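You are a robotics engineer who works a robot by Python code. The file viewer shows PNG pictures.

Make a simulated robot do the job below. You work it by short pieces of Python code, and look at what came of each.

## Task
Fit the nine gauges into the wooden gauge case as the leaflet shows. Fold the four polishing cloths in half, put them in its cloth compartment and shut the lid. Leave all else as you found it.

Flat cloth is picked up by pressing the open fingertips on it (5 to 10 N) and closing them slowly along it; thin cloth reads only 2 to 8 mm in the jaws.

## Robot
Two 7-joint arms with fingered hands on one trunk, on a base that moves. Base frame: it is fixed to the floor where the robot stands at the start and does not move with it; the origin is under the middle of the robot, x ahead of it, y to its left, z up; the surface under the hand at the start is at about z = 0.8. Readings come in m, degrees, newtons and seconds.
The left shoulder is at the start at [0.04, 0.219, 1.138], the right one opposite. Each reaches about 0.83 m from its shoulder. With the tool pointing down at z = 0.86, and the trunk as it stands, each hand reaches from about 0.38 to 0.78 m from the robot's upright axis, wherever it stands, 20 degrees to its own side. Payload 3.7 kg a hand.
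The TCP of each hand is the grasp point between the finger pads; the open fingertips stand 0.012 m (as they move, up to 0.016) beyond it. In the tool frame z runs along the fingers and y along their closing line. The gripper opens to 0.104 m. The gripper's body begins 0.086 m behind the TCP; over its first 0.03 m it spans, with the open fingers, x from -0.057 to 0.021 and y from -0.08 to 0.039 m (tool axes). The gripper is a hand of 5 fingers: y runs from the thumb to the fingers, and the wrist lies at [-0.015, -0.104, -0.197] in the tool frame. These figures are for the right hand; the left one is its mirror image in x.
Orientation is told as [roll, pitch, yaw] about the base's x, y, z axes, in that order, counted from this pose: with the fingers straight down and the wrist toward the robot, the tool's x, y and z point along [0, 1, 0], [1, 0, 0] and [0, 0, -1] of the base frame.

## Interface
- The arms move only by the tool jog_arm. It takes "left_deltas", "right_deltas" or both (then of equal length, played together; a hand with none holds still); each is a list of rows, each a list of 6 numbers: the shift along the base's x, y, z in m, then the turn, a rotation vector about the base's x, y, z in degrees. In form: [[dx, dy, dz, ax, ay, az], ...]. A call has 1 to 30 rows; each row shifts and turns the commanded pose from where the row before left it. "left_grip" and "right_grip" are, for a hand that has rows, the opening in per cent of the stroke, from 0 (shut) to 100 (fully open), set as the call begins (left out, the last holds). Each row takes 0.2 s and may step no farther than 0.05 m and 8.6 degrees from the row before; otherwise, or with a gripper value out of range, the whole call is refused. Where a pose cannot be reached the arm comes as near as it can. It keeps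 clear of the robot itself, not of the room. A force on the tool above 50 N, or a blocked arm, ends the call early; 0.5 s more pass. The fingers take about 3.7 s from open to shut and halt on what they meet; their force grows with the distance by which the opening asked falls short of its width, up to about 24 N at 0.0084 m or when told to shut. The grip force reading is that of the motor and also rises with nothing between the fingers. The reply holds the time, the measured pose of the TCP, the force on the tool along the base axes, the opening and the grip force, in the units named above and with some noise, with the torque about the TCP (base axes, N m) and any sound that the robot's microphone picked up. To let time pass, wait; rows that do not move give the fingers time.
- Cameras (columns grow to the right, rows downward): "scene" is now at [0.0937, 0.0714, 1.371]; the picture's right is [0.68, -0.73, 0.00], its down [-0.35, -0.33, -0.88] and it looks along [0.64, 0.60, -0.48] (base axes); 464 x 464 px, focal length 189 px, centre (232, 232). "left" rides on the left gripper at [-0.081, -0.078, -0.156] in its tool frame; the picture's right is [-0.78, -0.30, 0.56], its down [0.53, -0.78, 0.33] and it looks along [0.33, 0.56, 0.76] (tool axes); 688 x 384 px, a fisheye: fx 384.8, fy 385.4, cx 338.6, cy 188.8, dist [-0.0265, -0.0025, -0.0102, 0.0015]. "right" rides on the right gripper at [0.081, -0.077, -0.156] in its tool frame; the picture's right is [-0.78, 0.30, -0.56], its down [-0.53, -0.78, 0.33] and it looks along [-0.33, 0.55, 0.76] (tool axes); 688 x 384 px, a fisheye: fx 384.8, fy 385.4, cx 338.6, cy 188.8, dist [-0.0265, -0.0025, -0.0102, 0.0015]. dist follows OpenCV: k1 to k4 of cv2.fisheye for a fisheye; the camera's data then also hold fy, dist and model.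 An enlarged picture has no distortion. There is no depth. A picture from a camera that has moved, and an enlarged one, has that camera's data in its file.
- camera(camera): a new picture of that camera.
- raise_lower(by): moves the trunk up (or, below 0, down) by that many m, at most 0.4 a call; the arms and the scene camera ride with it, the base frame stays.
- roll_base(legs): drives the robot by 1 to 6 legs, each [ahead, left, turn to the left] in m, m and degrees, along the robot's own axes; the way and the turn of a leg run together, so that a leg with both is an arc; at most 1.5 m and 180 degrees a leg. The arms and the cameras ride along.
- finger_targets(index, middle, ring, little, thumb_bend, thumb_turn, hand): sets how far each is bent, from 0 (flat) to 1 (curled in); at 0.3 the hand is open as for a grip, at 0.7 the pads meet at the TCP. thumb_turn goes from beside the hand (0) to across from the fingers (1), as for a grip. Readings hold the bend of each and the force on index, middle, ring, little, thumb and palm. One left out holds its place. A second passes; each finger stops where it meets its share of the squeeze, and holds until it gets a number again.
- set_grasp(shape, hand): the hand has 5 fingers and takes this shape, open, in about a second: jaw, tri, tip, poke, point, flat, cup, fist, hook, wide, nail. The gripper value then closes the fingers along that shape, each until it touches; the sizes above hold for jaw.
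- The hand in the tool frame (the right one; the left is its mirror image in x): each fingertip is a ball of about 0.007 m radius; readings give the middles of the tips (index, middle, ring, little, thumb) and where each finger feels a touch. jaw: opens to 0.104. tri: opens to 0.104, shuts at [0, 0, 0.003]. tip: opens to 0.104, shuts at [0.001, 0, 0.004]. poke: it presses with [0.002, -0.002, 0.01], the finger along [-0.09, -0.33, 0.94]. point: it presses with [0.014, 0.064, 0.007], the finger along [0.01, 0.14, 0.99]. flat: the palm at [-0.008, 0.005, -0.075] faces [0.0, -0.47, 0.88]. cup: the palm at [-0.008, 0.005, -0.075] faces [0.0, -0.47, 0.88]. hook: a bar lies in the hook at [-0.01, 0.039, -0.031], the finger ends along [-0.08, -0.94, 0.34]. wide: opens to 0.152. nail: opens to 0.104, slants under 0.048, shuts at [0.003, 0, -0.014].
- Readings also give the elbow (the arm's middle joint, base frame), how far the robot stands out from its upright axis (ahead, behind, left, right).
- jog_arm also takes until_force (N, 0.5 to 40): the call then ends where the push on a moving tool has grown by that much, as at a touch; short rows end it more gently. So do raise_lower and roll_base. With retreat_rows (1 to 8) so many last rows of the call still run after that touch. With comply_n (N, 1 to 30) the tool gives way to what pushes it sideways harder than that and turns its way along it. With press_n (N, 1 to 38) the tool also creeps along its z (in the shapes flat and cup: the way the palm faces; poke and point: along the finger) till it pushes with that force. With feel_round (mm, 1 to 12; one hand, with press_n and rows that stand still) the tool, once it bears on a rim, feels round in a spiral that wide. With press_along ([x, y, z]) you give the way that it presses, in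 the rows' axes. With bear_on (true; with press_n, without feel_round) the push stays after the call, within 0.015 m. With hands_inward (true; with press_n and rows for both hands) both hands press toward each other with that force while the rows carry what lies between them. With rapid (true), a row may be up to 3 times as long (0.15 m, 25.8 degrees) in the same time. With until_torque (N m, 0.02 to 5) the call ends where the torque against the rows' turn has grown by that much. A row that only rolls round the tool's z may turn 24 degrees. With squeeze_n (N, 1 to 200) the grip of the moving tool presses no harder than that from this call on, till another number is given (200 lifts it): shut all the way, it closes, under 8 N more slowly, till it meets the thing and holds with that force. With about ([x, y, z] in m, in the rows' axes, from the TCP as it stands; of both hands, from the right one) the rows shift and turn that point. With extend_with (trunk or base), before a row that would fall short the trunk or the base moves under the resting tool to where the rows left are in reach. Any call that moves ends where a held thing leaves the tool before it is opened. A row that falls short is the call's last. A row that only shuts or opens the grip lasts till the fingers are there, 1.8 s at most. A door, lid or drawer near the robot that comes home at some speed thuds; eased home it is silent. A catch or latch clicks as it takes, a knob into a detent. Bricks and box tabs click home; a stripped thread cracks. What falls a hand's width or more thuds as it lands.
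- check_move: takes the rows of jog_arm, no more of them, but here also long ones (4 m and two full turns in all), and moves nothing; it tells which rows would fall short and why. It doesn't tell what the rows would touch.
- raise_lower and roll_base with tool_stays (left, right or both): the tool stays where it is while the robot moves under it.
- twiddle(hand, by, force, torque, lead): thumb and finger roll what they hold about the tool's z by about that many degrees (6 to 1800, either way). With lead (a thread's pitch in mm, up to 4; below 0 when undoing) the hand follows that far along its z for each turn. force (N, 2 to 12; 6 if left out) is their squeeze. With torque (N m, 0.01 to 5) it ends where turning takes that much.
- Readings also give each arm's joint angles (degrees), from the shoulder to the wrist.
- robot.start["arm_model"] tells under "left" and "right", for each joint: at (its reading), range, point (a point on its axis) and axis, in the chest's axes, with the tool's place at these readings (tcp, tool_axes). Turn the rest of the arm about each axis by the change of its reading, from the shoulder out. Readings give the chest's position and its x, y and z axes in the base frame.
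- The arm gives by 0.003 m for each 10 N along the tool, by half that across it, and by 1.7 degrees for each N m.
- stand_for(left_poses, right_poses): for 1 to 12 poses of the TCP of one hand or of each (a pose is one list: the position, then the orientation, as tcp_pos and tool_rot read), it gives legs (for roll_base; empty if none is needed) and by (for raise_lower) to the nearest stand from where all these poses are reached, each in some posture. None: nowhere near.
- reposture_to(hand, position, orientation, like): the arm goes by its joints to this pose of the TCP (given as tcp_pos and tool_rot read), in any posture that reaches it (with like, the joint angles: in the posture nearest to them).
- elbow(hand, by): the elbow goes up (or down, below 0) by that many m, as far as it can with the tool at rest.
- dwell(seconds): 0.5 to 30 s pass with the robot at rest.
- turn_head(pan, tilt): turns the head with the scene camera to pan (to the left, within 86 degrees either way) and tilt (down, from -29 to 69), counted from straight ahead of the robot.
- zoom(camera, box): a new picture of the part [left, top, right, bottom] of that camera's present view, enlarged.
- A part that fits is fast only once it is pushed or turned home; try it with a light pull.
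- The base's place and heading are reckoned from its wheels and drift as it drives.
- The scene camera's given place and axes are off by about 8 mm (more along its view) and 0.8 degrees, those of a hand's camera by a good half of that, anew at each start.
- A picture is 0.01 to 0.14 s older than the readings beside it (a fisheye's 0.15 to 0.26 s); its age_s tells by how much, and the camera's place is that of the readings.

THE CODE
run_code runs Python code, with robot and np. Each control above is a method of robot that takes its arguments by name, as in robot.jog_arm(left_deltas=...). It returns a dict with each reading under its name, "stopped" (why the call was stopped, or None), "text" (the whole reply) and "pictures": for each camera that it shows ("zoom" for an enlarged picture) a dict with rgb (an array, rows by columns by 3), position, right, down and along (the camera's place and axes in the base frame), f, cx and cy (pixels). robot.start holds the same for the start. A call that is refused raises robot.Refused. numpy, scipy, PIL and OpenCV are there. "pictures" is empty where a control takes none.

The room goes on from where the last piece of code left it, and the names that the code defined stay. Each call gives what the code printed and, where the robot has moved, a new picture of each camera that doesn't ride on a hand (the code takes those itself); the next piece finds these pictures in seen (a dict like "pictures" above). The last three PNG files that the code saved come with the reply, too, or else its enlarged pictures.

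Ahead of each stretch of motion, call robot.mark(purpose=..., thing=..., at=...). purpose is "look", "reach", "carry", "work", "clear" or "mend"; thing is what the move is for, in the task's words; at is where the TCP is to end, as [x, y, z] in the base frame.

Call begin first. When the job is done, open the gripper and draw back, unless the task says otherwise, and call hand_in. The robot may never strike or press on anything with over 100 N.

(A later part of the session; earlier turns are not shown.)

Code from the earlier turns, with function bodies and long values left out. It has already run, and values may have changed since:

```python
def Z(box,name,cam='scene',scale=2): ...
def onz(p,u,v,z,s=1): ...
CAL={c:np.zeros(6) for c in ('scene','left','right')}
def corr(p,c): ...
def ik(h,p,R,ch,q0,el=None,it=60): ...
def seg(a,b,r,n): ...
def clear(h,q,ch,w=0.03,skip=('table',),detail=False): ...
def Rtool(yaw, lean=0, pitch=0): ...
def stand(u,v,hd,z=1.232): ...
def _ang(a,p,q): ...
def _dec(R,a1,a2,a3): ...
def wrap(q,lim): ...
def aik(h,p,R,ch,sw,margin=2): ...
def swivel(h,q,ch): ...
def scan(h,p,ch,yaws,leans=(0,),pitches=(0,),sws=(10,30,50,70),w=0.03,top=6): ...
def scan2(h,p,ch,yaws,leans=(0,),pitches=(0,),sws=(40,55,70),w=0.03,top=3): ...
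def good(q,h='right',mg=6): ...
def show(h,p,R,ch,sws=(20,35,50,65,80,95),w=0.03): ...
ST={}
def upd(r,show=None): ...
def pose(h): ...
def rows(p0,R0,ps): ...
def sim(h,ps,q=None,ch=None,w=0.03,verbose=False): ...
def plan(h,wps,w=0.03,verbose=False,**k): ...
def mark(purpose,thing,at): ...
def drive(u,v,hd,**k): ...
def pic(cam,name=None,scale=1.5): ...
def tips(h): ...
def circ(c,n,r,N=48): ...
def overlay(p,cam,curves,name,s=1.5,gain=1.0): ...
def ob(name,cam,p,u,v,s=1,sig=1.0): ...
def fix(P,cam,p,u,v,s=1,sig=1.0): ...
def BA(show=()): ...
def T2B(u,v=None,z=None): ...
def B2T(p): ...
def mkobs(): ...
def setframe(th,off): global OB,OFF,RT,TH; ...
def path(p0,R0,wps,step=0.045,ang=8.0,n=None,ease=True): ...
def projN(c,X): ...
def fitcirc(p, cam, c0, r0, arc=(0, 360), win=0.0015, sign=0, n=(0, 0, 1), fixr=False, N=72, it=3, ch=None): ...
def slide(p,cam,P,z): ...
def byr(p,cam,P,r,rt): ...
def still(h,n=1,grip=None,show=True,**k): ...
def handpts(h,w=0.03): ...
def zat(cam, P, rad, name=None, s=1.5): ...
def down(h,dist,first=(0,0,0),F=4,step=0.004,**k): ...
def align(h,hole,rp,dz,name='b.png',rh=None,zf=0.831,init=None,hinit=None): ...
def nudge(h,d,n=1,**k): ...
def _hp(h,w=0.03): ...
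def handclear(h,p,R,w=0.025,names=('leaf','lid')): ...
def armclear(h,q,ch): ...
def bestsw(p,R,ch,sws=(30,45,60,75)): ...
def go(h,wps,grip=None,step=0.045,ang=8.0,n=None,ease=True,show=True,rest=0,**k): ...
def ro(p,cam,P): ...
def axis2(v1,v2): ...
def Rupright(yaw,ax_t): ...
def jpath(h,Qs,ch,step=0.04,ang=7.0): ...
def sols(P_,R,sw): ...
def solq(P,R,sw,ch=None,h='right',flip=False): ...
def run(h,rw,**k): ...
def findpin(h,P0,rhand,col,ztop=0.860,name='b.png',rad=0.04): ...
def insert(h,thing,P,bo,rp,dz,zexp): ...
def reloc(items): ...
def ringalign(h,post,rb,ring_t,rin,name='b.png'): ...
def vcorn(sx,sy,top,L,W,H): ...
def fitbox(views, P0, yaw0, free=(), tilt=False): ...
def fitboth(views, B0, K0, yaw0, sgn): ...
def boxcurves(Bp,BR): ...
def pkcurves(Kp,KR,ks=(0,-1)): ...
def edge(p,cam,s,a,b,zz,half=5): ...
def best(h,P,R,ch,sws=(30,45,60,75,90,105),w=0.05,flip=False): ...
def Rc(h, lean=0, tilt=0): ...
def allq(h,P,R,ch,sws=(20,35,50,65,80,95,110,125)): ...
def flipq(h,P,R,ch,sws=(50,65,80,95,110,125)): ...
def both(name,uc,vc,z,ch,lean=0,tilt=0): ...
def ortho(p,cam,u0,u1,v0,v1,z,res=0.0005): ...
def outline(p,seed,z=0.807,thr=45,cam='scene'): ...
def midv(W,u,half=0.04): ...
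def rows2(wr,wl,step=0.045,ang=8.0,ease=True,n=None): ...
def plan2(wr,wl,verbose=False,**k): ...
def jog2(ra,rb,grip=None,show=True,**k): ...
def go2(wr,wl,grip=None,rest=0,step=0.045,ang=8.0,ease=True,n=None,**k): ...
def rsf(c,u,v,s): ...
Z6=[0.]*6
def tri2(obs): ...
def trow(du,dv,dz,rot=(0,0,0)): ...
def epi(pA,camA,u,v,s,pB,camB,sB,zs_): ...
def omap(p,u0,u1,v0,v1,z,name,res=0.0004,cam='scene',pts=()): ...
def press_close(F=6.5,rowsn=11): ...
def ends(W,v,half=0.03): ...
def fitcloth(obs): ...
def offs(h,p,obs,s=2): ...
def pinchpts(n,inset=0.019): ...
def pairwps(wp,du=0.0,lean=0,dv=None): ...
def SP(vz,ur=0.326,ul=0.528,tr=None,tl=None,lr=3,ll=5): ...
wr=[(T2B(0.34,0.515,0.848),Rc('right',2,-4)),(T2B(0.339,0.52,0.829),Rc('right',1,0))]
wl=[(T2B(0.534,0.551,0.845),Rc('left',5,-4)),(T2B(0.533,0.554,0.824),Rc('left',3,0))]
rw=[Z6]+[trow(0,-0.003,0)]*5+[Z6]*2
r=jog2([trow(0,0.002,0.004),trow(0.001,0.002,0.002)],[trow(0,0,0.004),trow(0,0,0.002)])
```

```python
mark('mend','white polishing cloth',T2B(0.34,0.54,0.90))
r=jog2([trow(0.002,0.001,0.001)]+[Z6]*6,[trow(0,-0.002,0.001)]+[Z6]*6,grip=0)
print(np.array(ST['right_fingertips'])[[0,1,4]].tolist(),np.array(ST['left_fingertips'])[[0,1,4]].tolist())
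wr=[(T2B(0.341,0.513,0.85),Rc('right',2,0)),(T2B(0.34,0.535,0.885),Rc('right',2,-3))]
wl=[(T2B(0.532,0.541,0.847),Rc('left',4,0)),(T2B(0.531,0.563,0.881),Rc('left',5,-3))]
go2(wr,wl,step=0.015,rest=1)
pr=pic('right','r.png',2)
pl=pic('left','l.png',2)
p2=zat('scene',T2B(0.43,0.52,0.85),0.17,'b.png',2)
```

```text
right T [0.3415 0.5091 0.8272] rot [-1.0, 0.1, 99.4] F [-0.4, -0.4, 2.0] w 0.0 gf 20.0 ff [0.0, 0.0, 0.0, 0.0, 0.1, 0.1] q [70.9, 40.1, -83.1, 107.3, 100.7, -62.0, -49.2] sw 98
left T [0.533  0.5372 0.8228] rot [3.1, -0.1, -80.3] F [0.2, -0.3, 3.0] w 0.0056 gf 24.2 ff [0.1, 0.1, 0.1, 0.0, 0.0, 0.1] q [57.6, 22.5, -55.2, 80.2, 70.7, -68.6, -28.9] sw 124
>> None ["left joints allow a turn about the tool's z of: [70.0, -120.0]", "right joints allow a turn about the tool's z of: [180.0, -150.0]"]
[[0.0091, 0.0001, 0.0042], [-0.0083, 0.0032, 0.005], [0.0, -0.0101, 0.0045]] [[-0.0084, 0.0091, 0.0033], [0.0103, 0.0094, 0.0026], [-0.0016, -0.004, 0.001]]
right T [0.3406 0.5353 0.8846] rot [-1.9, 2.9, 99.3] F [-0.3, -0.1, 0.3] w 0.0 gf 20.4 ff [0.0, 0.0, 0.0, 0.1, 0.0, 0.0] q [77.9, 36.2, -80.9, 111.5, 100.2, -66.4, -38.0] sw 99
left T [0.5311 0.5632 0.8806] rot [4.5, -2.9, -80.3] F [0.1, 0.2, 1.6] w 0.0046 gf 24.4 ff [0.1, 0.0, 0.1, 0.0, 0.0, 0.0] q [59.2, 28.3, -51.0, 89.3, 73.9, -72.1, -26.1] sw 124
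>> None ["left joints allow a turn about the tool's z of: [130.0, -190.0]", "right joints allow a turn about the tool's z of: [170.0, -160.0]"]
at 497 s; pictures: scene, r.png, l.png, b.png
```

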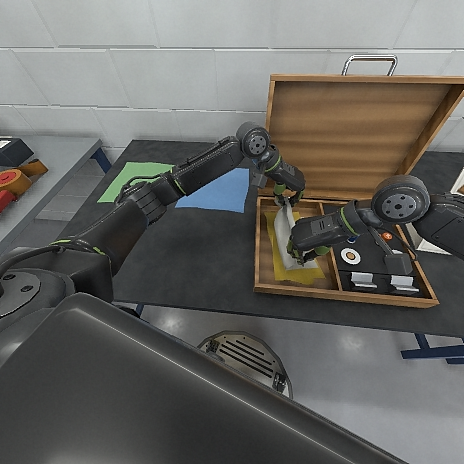

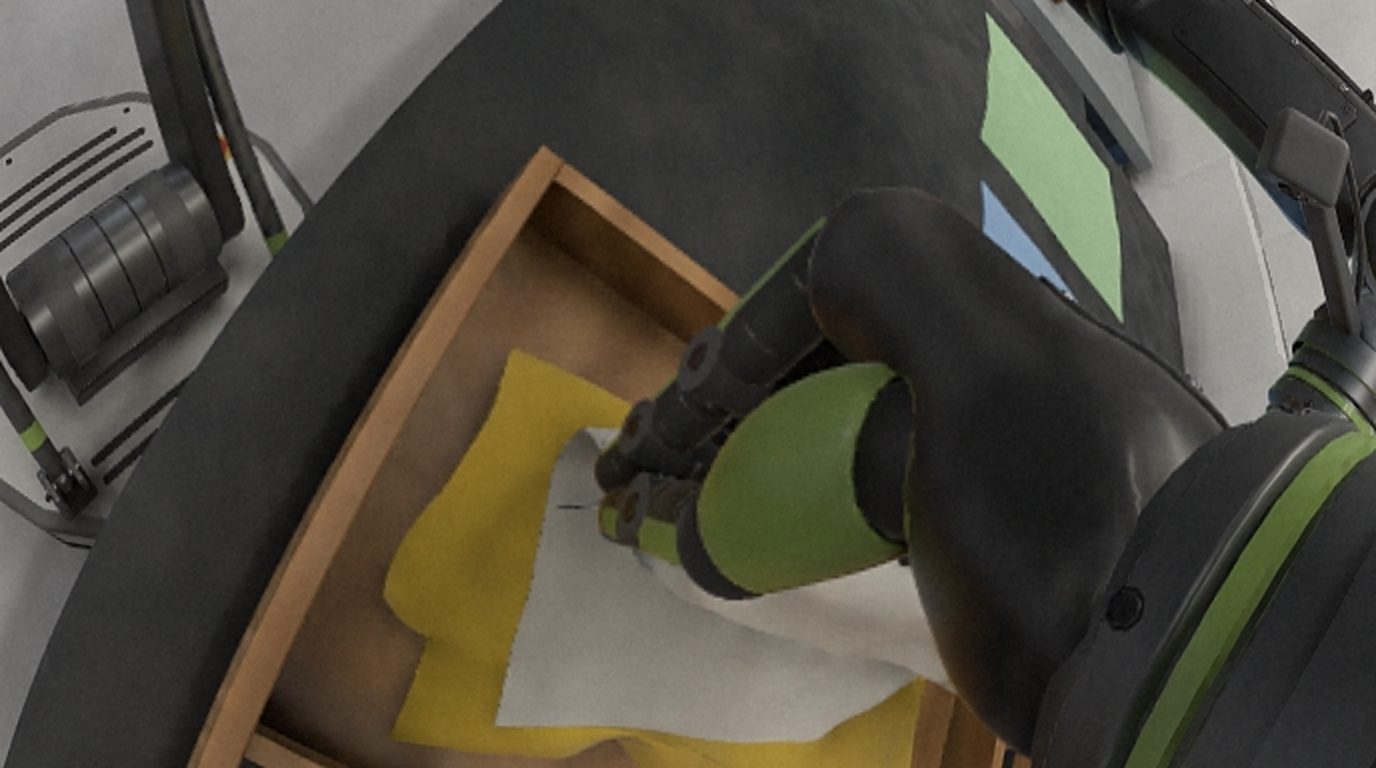

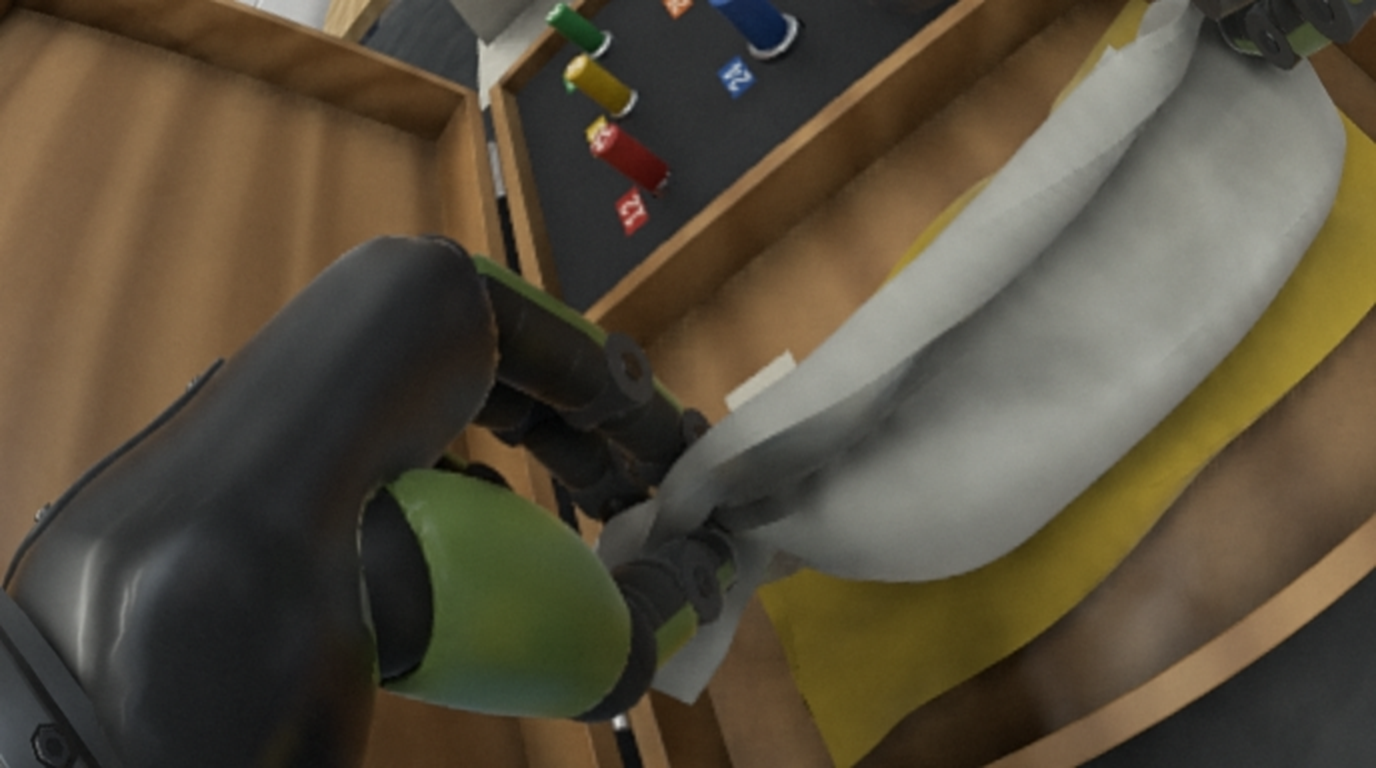

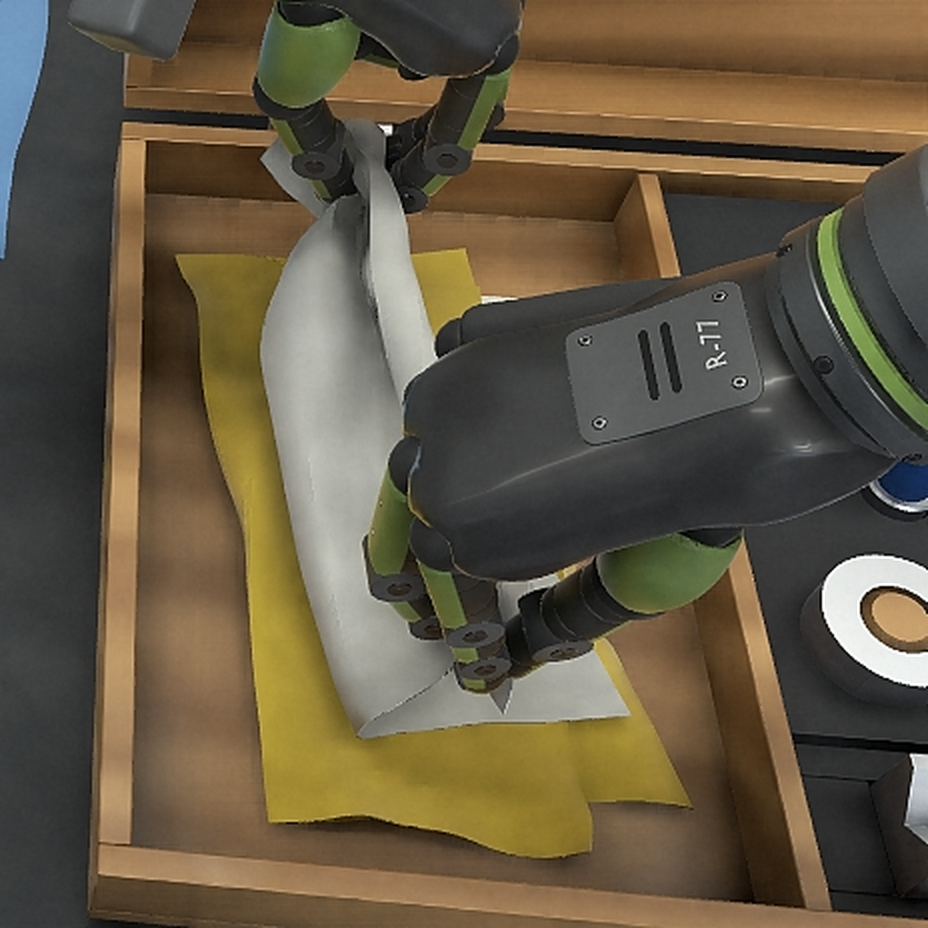

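```python
p3=Z((270,190,464,384),'c.png','left',2)
p4=zat('scene',T2B(0.52,0.56,0.865),0.065,'b.png',2)
p1=Z((330,230,510,384),'a.png','right',2)
```

```text
at 497 s; pictures: c.png, b.png, a.png
```

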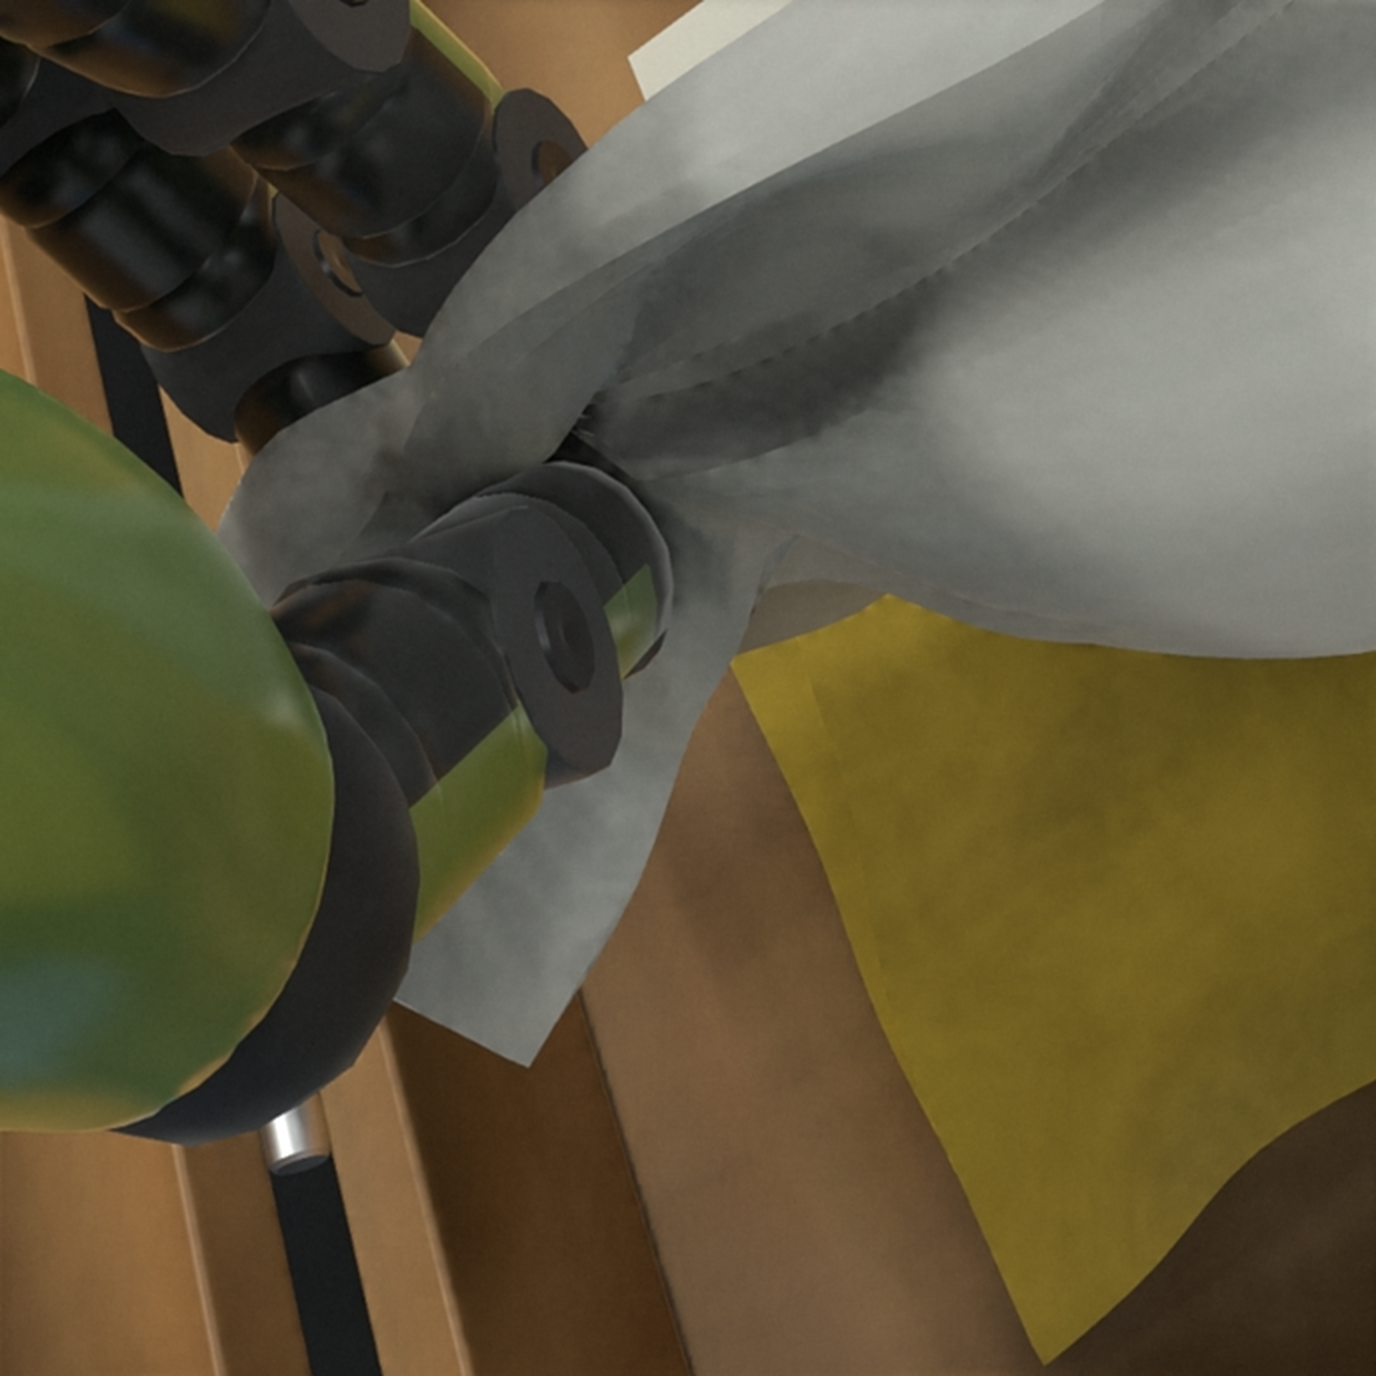

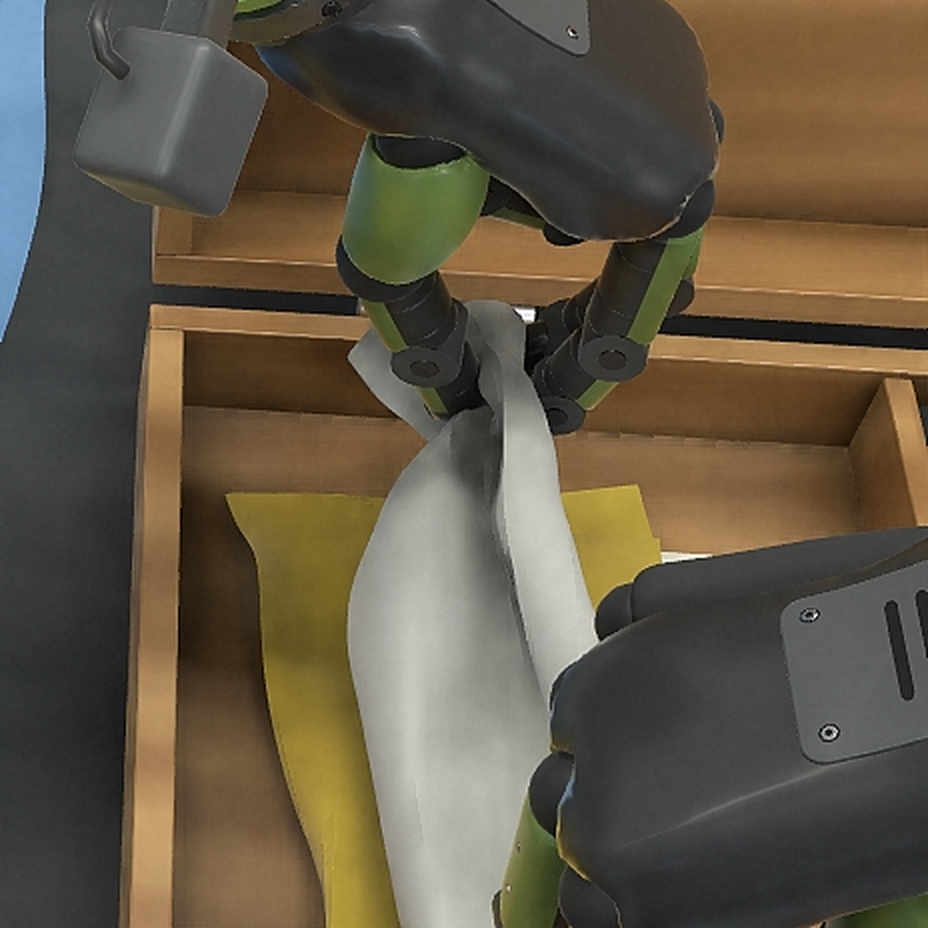

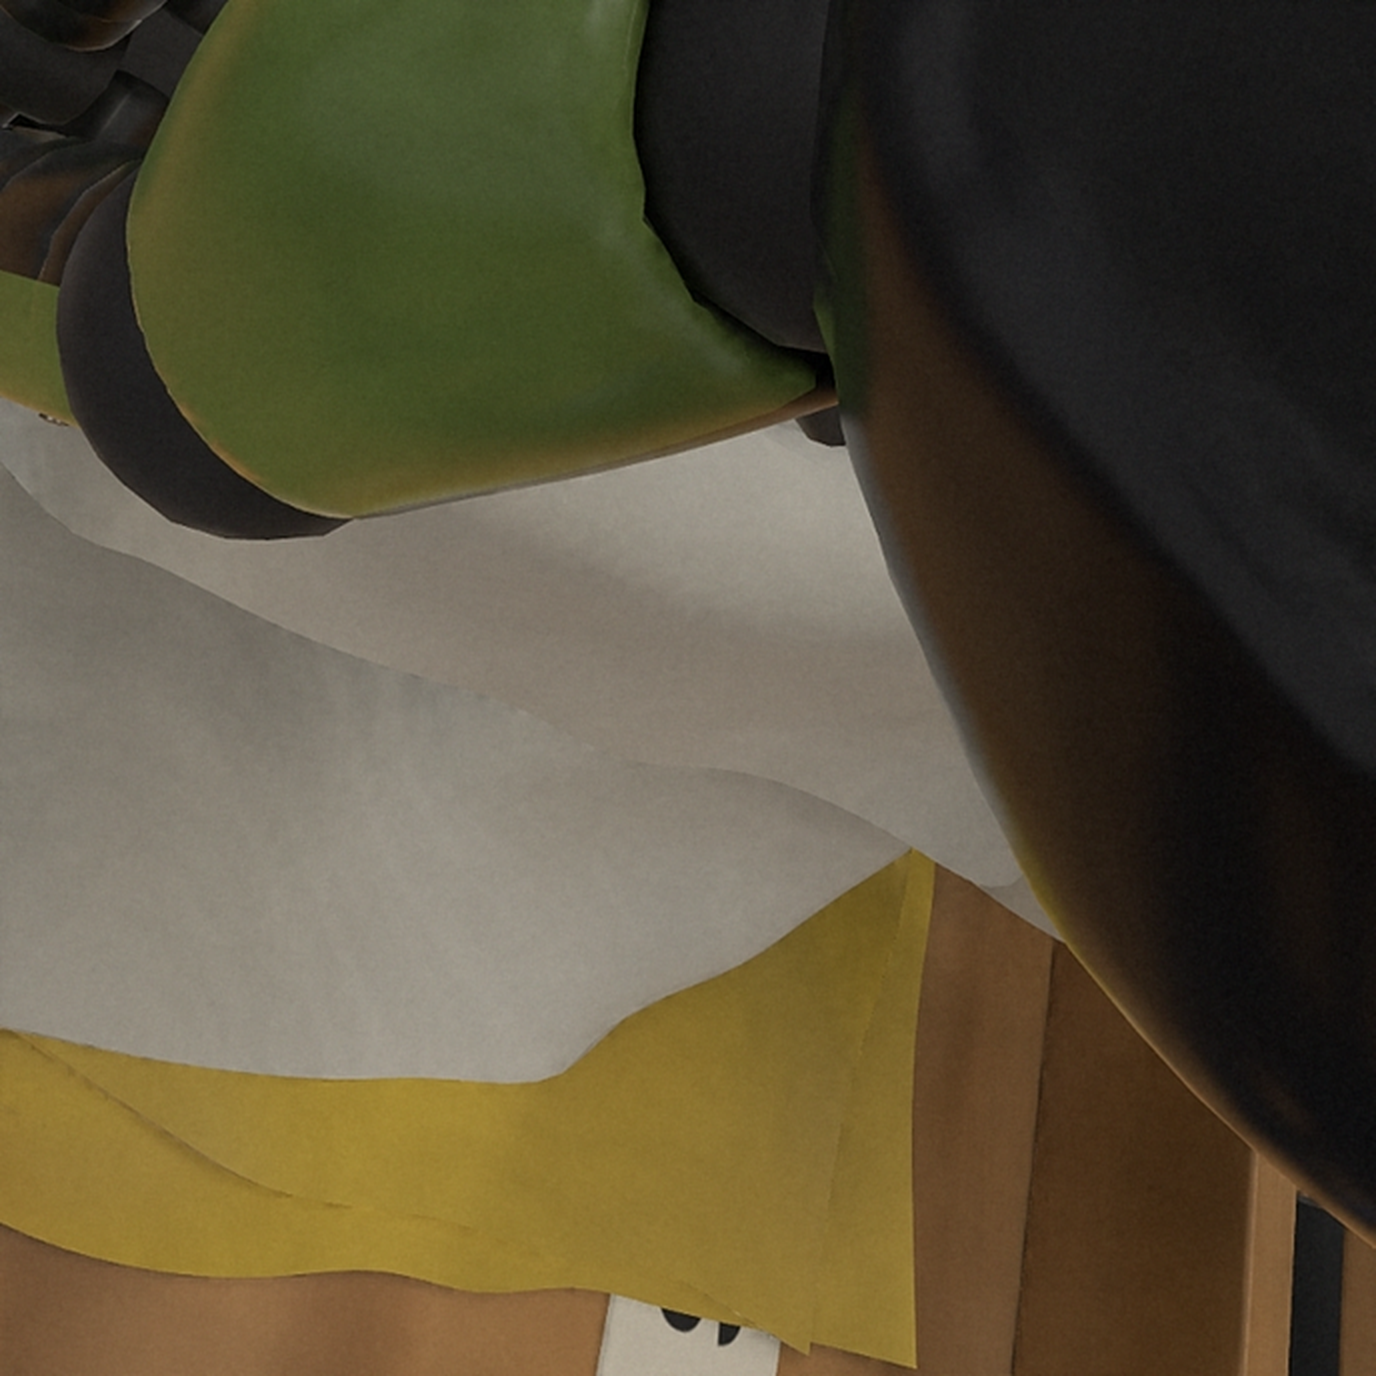

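```python
wr=[(T2B(0.335,0.535,0.96),Rc('right',2,0)),(T2B(0.325,0.56,1.05),Rc('right',2,4))]
wl=[(T2B(0.522,0.555,0.955),Rc('left',5,-3)),(T2B(0.512,0.555,1.04),Rc('left',5,-8))]
plan2(wr,wl,step=0.03)
ch=stand(-0.03,0.81,-10,1.116)
for h,P in (('right',(0.29,0.71,1.0)),('right',(0.29,0.83,0.87)),('right',(0.29,0.95,0.85)),('left',(0.48,0.71,0.95)),('left',(0.48,0.83,0.85)),('left',(0.49,0.96,0.82))):
    q,e=ik(h,T2B(*P),Rc(h,2,0),ch,ST[h+'_joint angles']);print(h,P,q.round(0),round(e,4),clear(h,q,ch,0.04))
```

```text
sim worst (np.float64(0.214), 'table/arm', 0) err 0.0 end q [ 92.  34. -68. 110. 118. -74. -30.] sw 103 rows 7
sim worst (np.float64(0.032), 'lid/hand', 0) err 0.0002 end q [ 73.  27. -44.  93.  82. -83. -16.] sw 128 rows 7
every row is in reach
left fingertips at the last pose, as now bent (base frame): [[0.426, 0.639, 1.037], [0.446, 0.644, 1.04], [0.449, 0.667, 1.107], [0.461, 0.67, 1.113], [0.431, 0.654, 1.039]]
right fingertips at the last pose, as now bent (base frame): [[0.242, 0.624, 1.045], [0.256, 0.627, 1.045], [0.272, 0.618, 1.115], [0.283, 0.62, 1.121], [0.249, 0.616, 1.046]]
right (0.29, 0.71, 1.0) [ 89.  42. -72. 120. 109. -70. -21.] 0.0 (np.float64(0.25904257946093806), 'table/arm')
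right (0.29, 0.83, 0.87) [ 78.  22. -87. 116.  82. -57.  -8.] 0.0 (np.float64(0.19269889802505466), 'table/arm')
right (0.29, 0.95, 0.85) [ 77.  -0. -91. 100.  75. -54.  -0.] 0.0 (np.float64(0.1852016008416669), 'table/arm')
left (0.48, 0.71, 0.95) [ 70.  17. -53.  82.  79. -82. -26.] 0.0 (np.float64(0.0935388114920235), 'lid/hand')
left (0.48, 0.83, 0.85) [ 55.  36. -50.  92.  83. -76. -38.] 0.0001 (np.float64(0.11471170936318673), 'table/arm')
left (0.49, 0.96, 0.82) [ 47.  50. -44.  89.  93. -75. -57.] 0.0001 (np.float64(0.1228766061762123), 'table/arm')
at 497 s; pictures: scene
```

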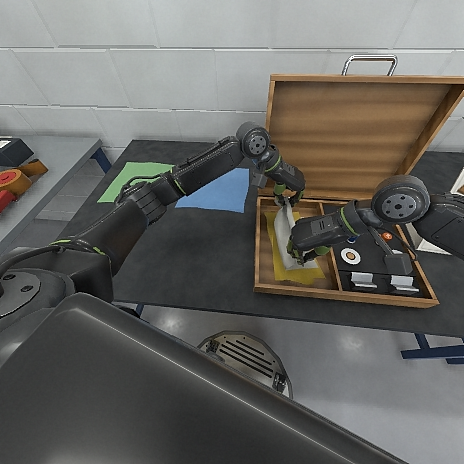

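```python
mark('mend','white polishing cloth',T2B(0.29,0.73,1.05))
r=go2(wr,wl,step=0.03)
if not r.get('stopped'):
    drive(-0.03,0.81,-10)
    print(B2T(pose('right')[0]),B2T(pose('left')[0]),ST['right_wrist_force'],ST['left_wrist_force'],ST['left_width'])
pr=pic('right','r.png',2)
pl=pic('left','l.png',2)
ps=pic('scene','s.png',2)
```

```text
right T [0.3252 0.5593 1.0497] rot [-1.9, -4.0, 99.7] F [-0.1, -0.3, 0.6] w 0.0 gf 20.0 ff [0.0, 0.0, 0.0, 0.1, 0.0, 0.0] q [92.0, 34.3, -68.1, 110.5, 118.7, -74.1, -30.1] sw 103
left T [0.5129 0.5548 1.0403] rot [5.5, -8.0, -80.9] F [-0.2, 0.3, 1.8] w 0.0046 gf 23.4 ff [0.0, 0.0, 0.0, 0.0, 0.1, 0.1] q [73.6, 26.3, -44.0, 92.5, 81.3, -83.2, -16.7] sw 129
>> None ["left joints allow a turn about the tool's z of: [100.0, -210.0]", "right joints allow a turn about the tool's z of: [230.0, -150.0]"]
base [-0.0331  0.8131] -9.857647505481555 t 501.5
[0.3046 0.7451 1.0495] [0.4905 0.7693 1.0406] [-0.3, -0.4, 0.4] [-0.2, 0.1, 1.8] 0.0046
at 505 s; pictures: scene, r.png, l.png, s.png
```

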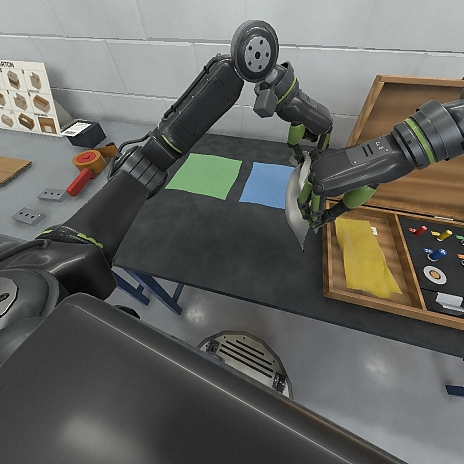

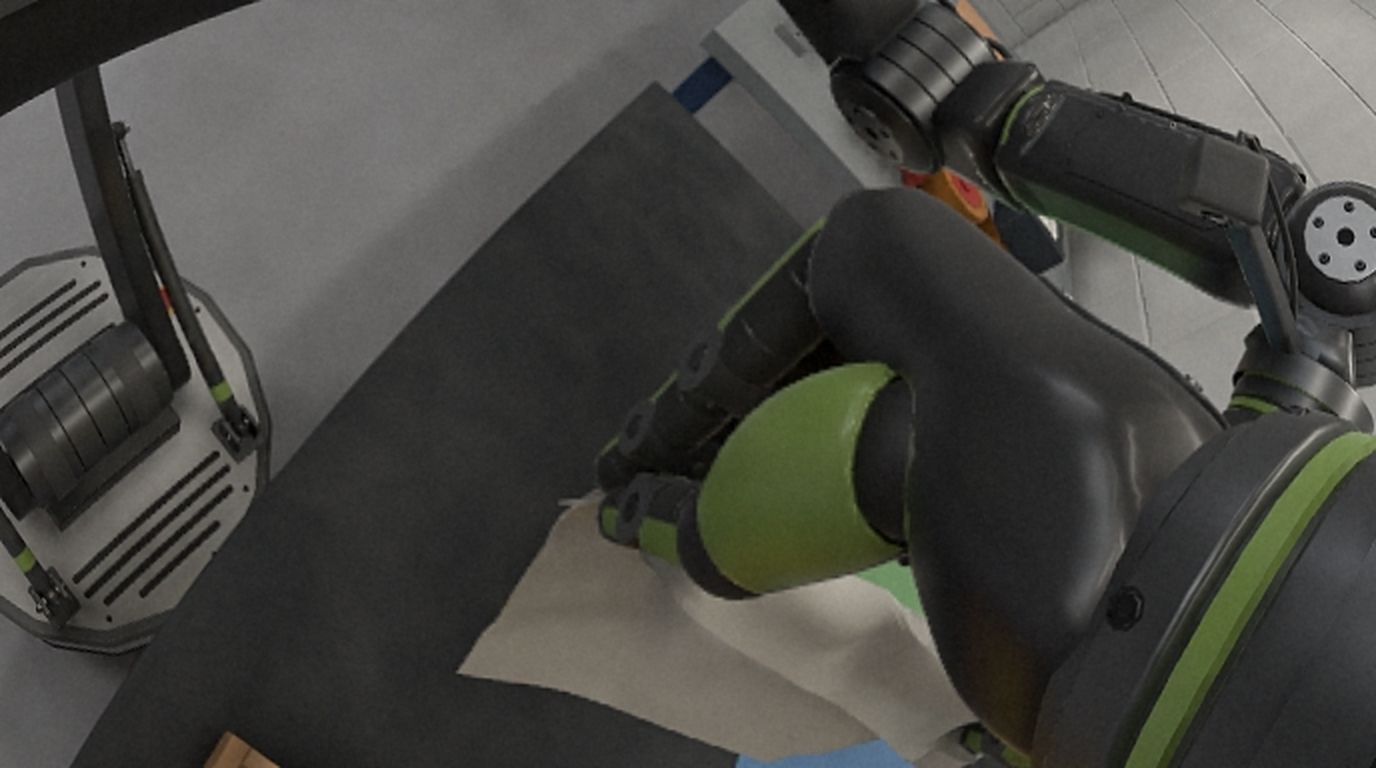

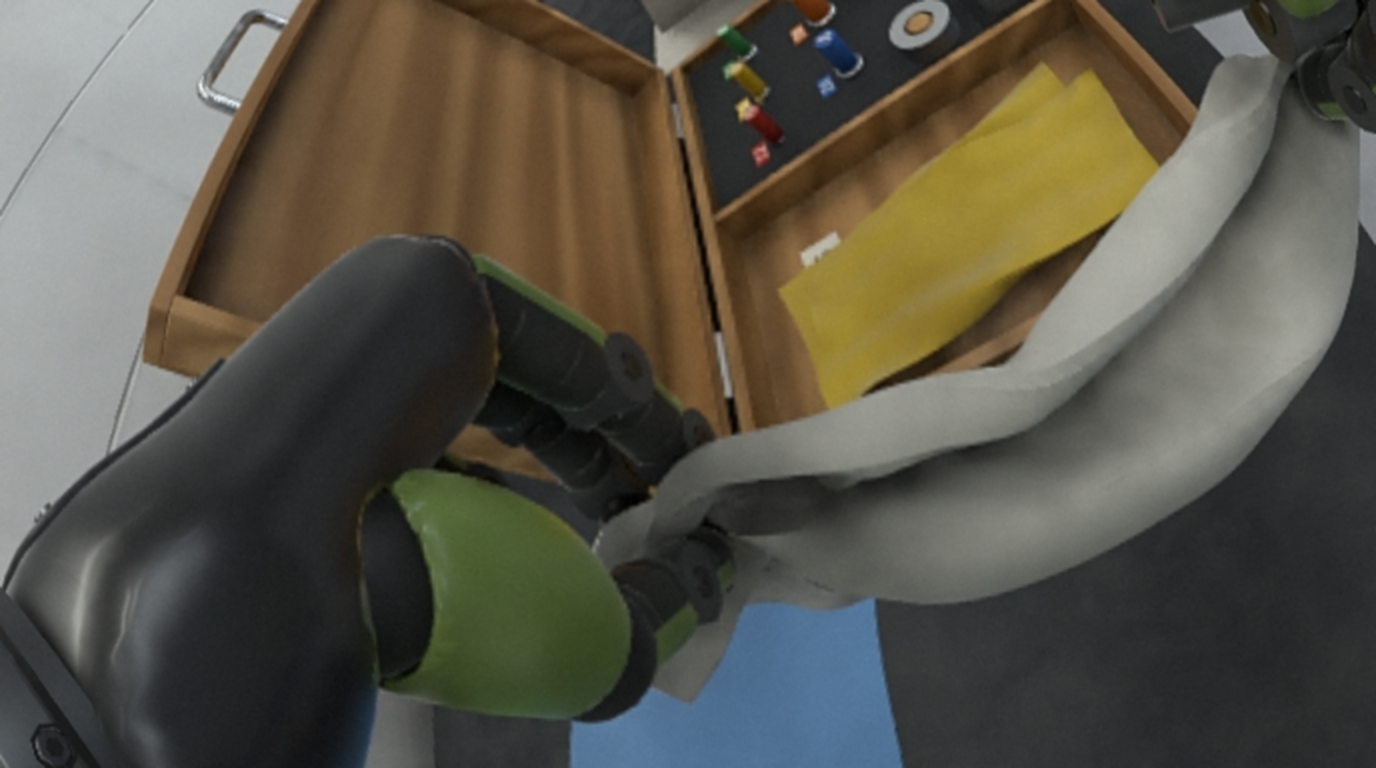

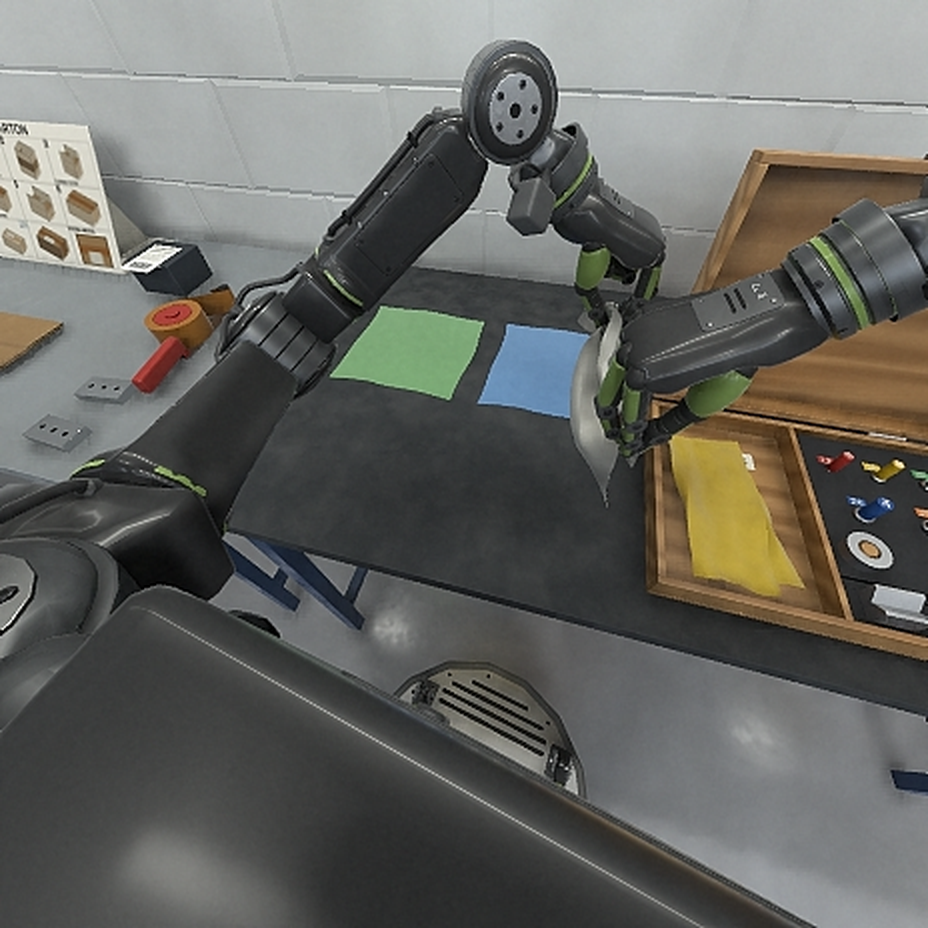

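```python
print(tri2([(ps,'scene',607,505,2),(pr,'right',457,672,2)]))
wr=[(T2B(0.296,0.722,0.975),Rc('right',2,0)),(T2B(0.292,0.78,0.935),Rc('right',2,-4)),(T2B(0.29,0.85,0.895),Rc('right',2,-8))]
wl=[(T2B(0.485,0.74,0.945),Rc('left',3,-4)),(T2B(0.485,0.775,0.885),Rc('left',2,-3)),(T2B(0.486,0.815,0.835),Rc('left',1,0))]
plan2(wr,wl,step=0.03)
mark('mend','white polishing cloth',T2B(0.29,0.85,0.895))
r=go2(wr,wl,step=0.03)
r=upd(robot.jog_arm(left_deltas=[Z6]*6+[trow(0,0,0.015),trow(0,0,0.025),trow(0,0,0.015),Z6],left_grip=45),'l')
pr=pic('right','r.png',2)
pl=pic('left','l.png',2)
p2=zat('scene',T2B(0.42,0.81,0.83),0.19,'b.png',2)
```

```text
(array([0.3362, 0.719 , 0.8908]), np.float64(4.2))
sim worst (np.float64(0.234), 'table/arm', 8) err 0.0 end q [ 86.  13. -88. 112.  86. -63.  -2.] sw 94 rows 9
sim worst (np.float64(0.105), 'lid/hand', 3) err 0.0002 end q [ 55.  31. -50.  87.  81. -76. -39.] sw 123 rows 9
every row is in reach
left fingertips at the last pose, as now bent (base frame): [[0.356, 0.892, 0.831], [0.376, 0.896, 0.832], [0.386, 0.911, 0.902], [0.398, 0.913, 0.907], [0.362, 0.907, 0.834]]
right fingertips at the last pose, as now bent (base frame): [[0.159, 0.903, 0.891], [0.174, 0.907, 0.89], [0.187, 0.912, 0.962], [0.198, 0.915, 0.967], [0.167, 0.896, 0.893]]
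right T [0.29   0.8508 0.895 ] rot [-1.9, 7.9, 99.7] F [0.2, -0.1, 0.1] w 0.0 gf 19.8 ff [0.0, 0.0, 0.1, 0.0, 0.1, 0.0] q [85.0, 13.8, -87.0, 112.2, 85.3, -64.4, -2.5] sw 95
left T [0.4858 0.8155 0.835 ] rot [1.1, -0.1, -80.5] F [-0.8, 0.0, 1.9] w 0.0046 gf 24.4 ff [0.0, 0.0, 0.0, 0.0, 0.0, 0.1] q [54.5, 31.0, -49.9, 87.7, 80.1, -76.0, -38.9] sw 124
>> None ["left joints allow a turn about the tool's z of: [130.0, -70.0]", "right joints allow a turn about the tool's z of: [150.0, -130.0]"]
left T [0.4859 0.8141 0.8912] rot [1.1, -0.2, -80.6] F [-0.1, 0.1, 1.8] w 0.0479 gf 0.1 ff [0.1, 0.1, 0.1, 0.1, 0.0, 0.0] q [59.8, 30.8, -48.0, 89.4, 82.6, -81.4, -34.8] sw 125
>> None ["left joints allow a turn about the tool's z of: [130.0, -90.0]"]
at 519 s; pictures: scene, r.png, l.png, b.png
```

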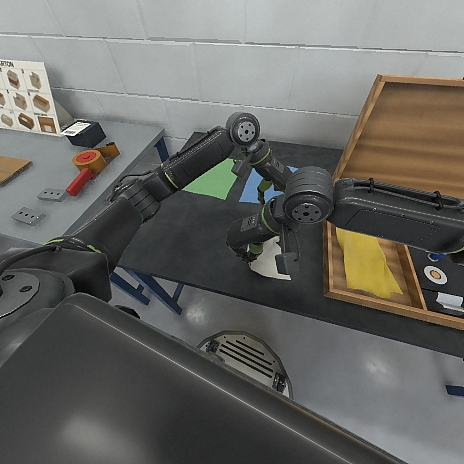

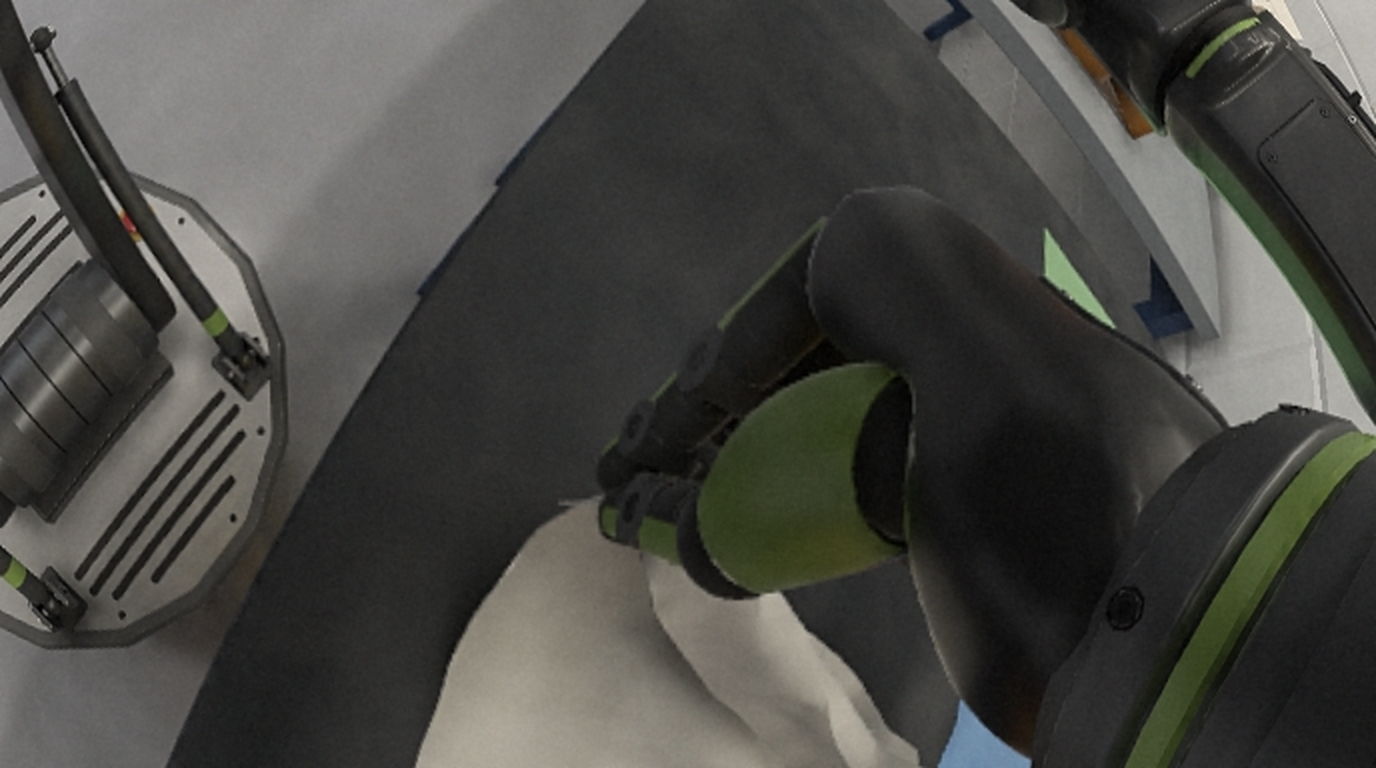

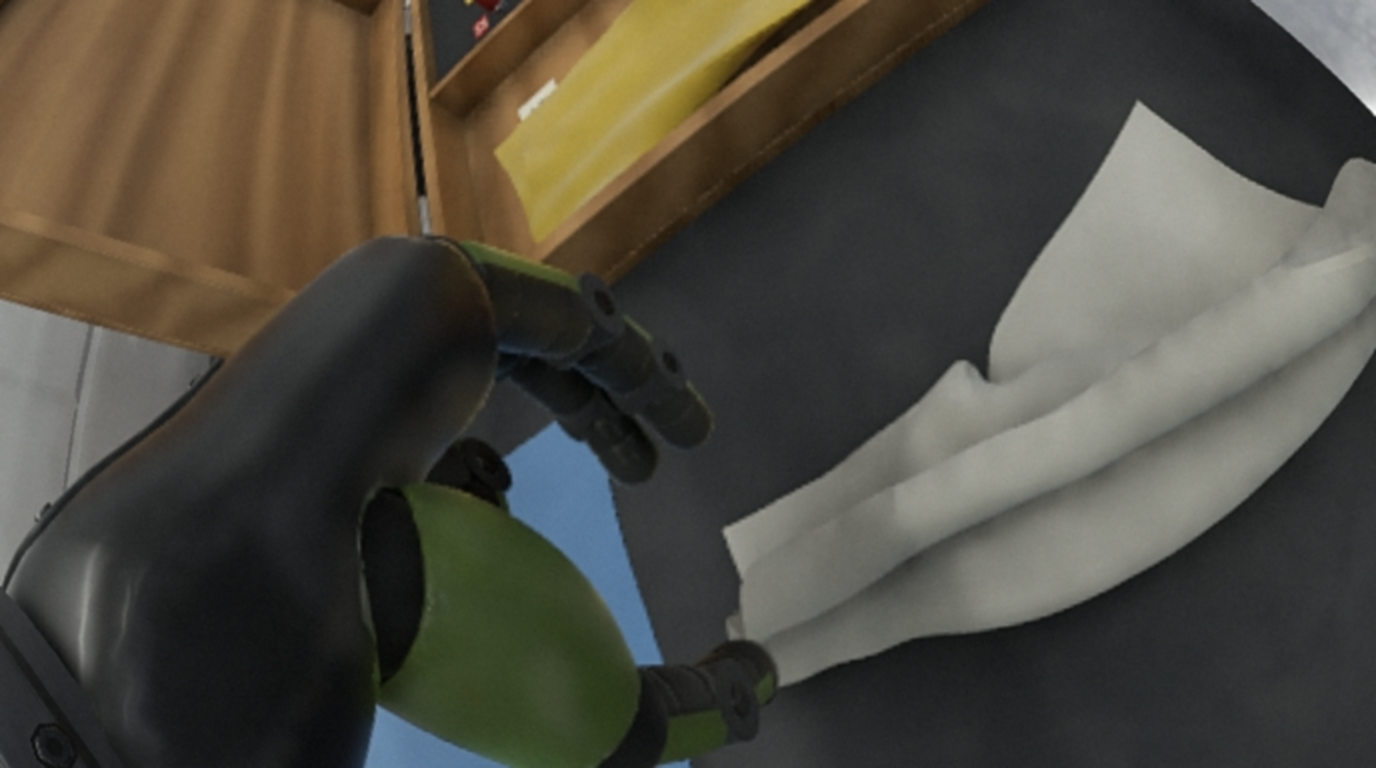

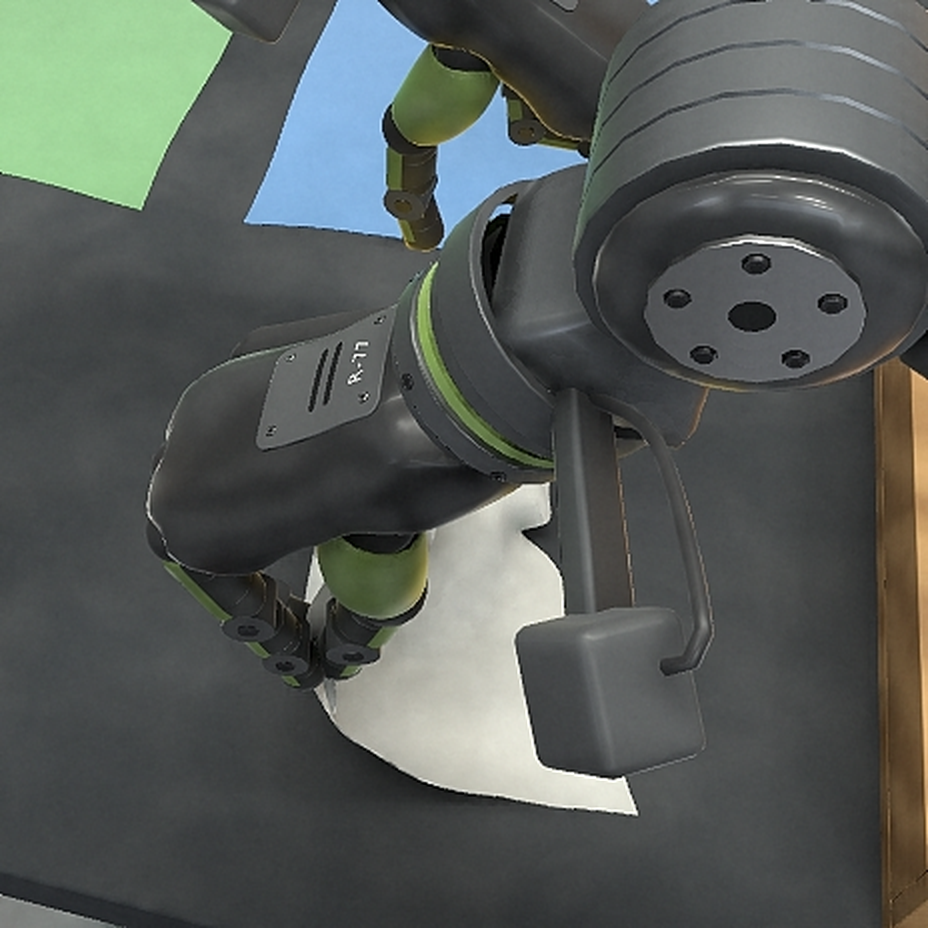

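```python
p3=Z((335,165,545,375),'c.png','left',2)
c=corr(pl,CAL['left'])
for n,a,z in [('lowfar',(723,530),0.808),('strip',(742,575),0.81),('hem',(830,470),0.81),('kink',(965,362),0.82),('lownear',(1138,100),0.807),('foldfar',(780,685),0.81),('topc',(730,625),0.815)]:
    print('L',n,B2T(onz(c,*a,z,2)).round(4))
```

```text
L lowfar [0.5136 0.7837 0.808 ]
L strip [0.5119 0.8027 0.81  ]
L hem [0.4687 0.7861 0.81  ]
L kink [0.4124 0.7845 0.82  ]
L lownear [0.3037 0.7345 0.807 ]
L foldfar [0.5131 0.843  0.81  ]
L topc [0.5201 0.8181 0.815 ]
at 522 s; pictures: c.png
```

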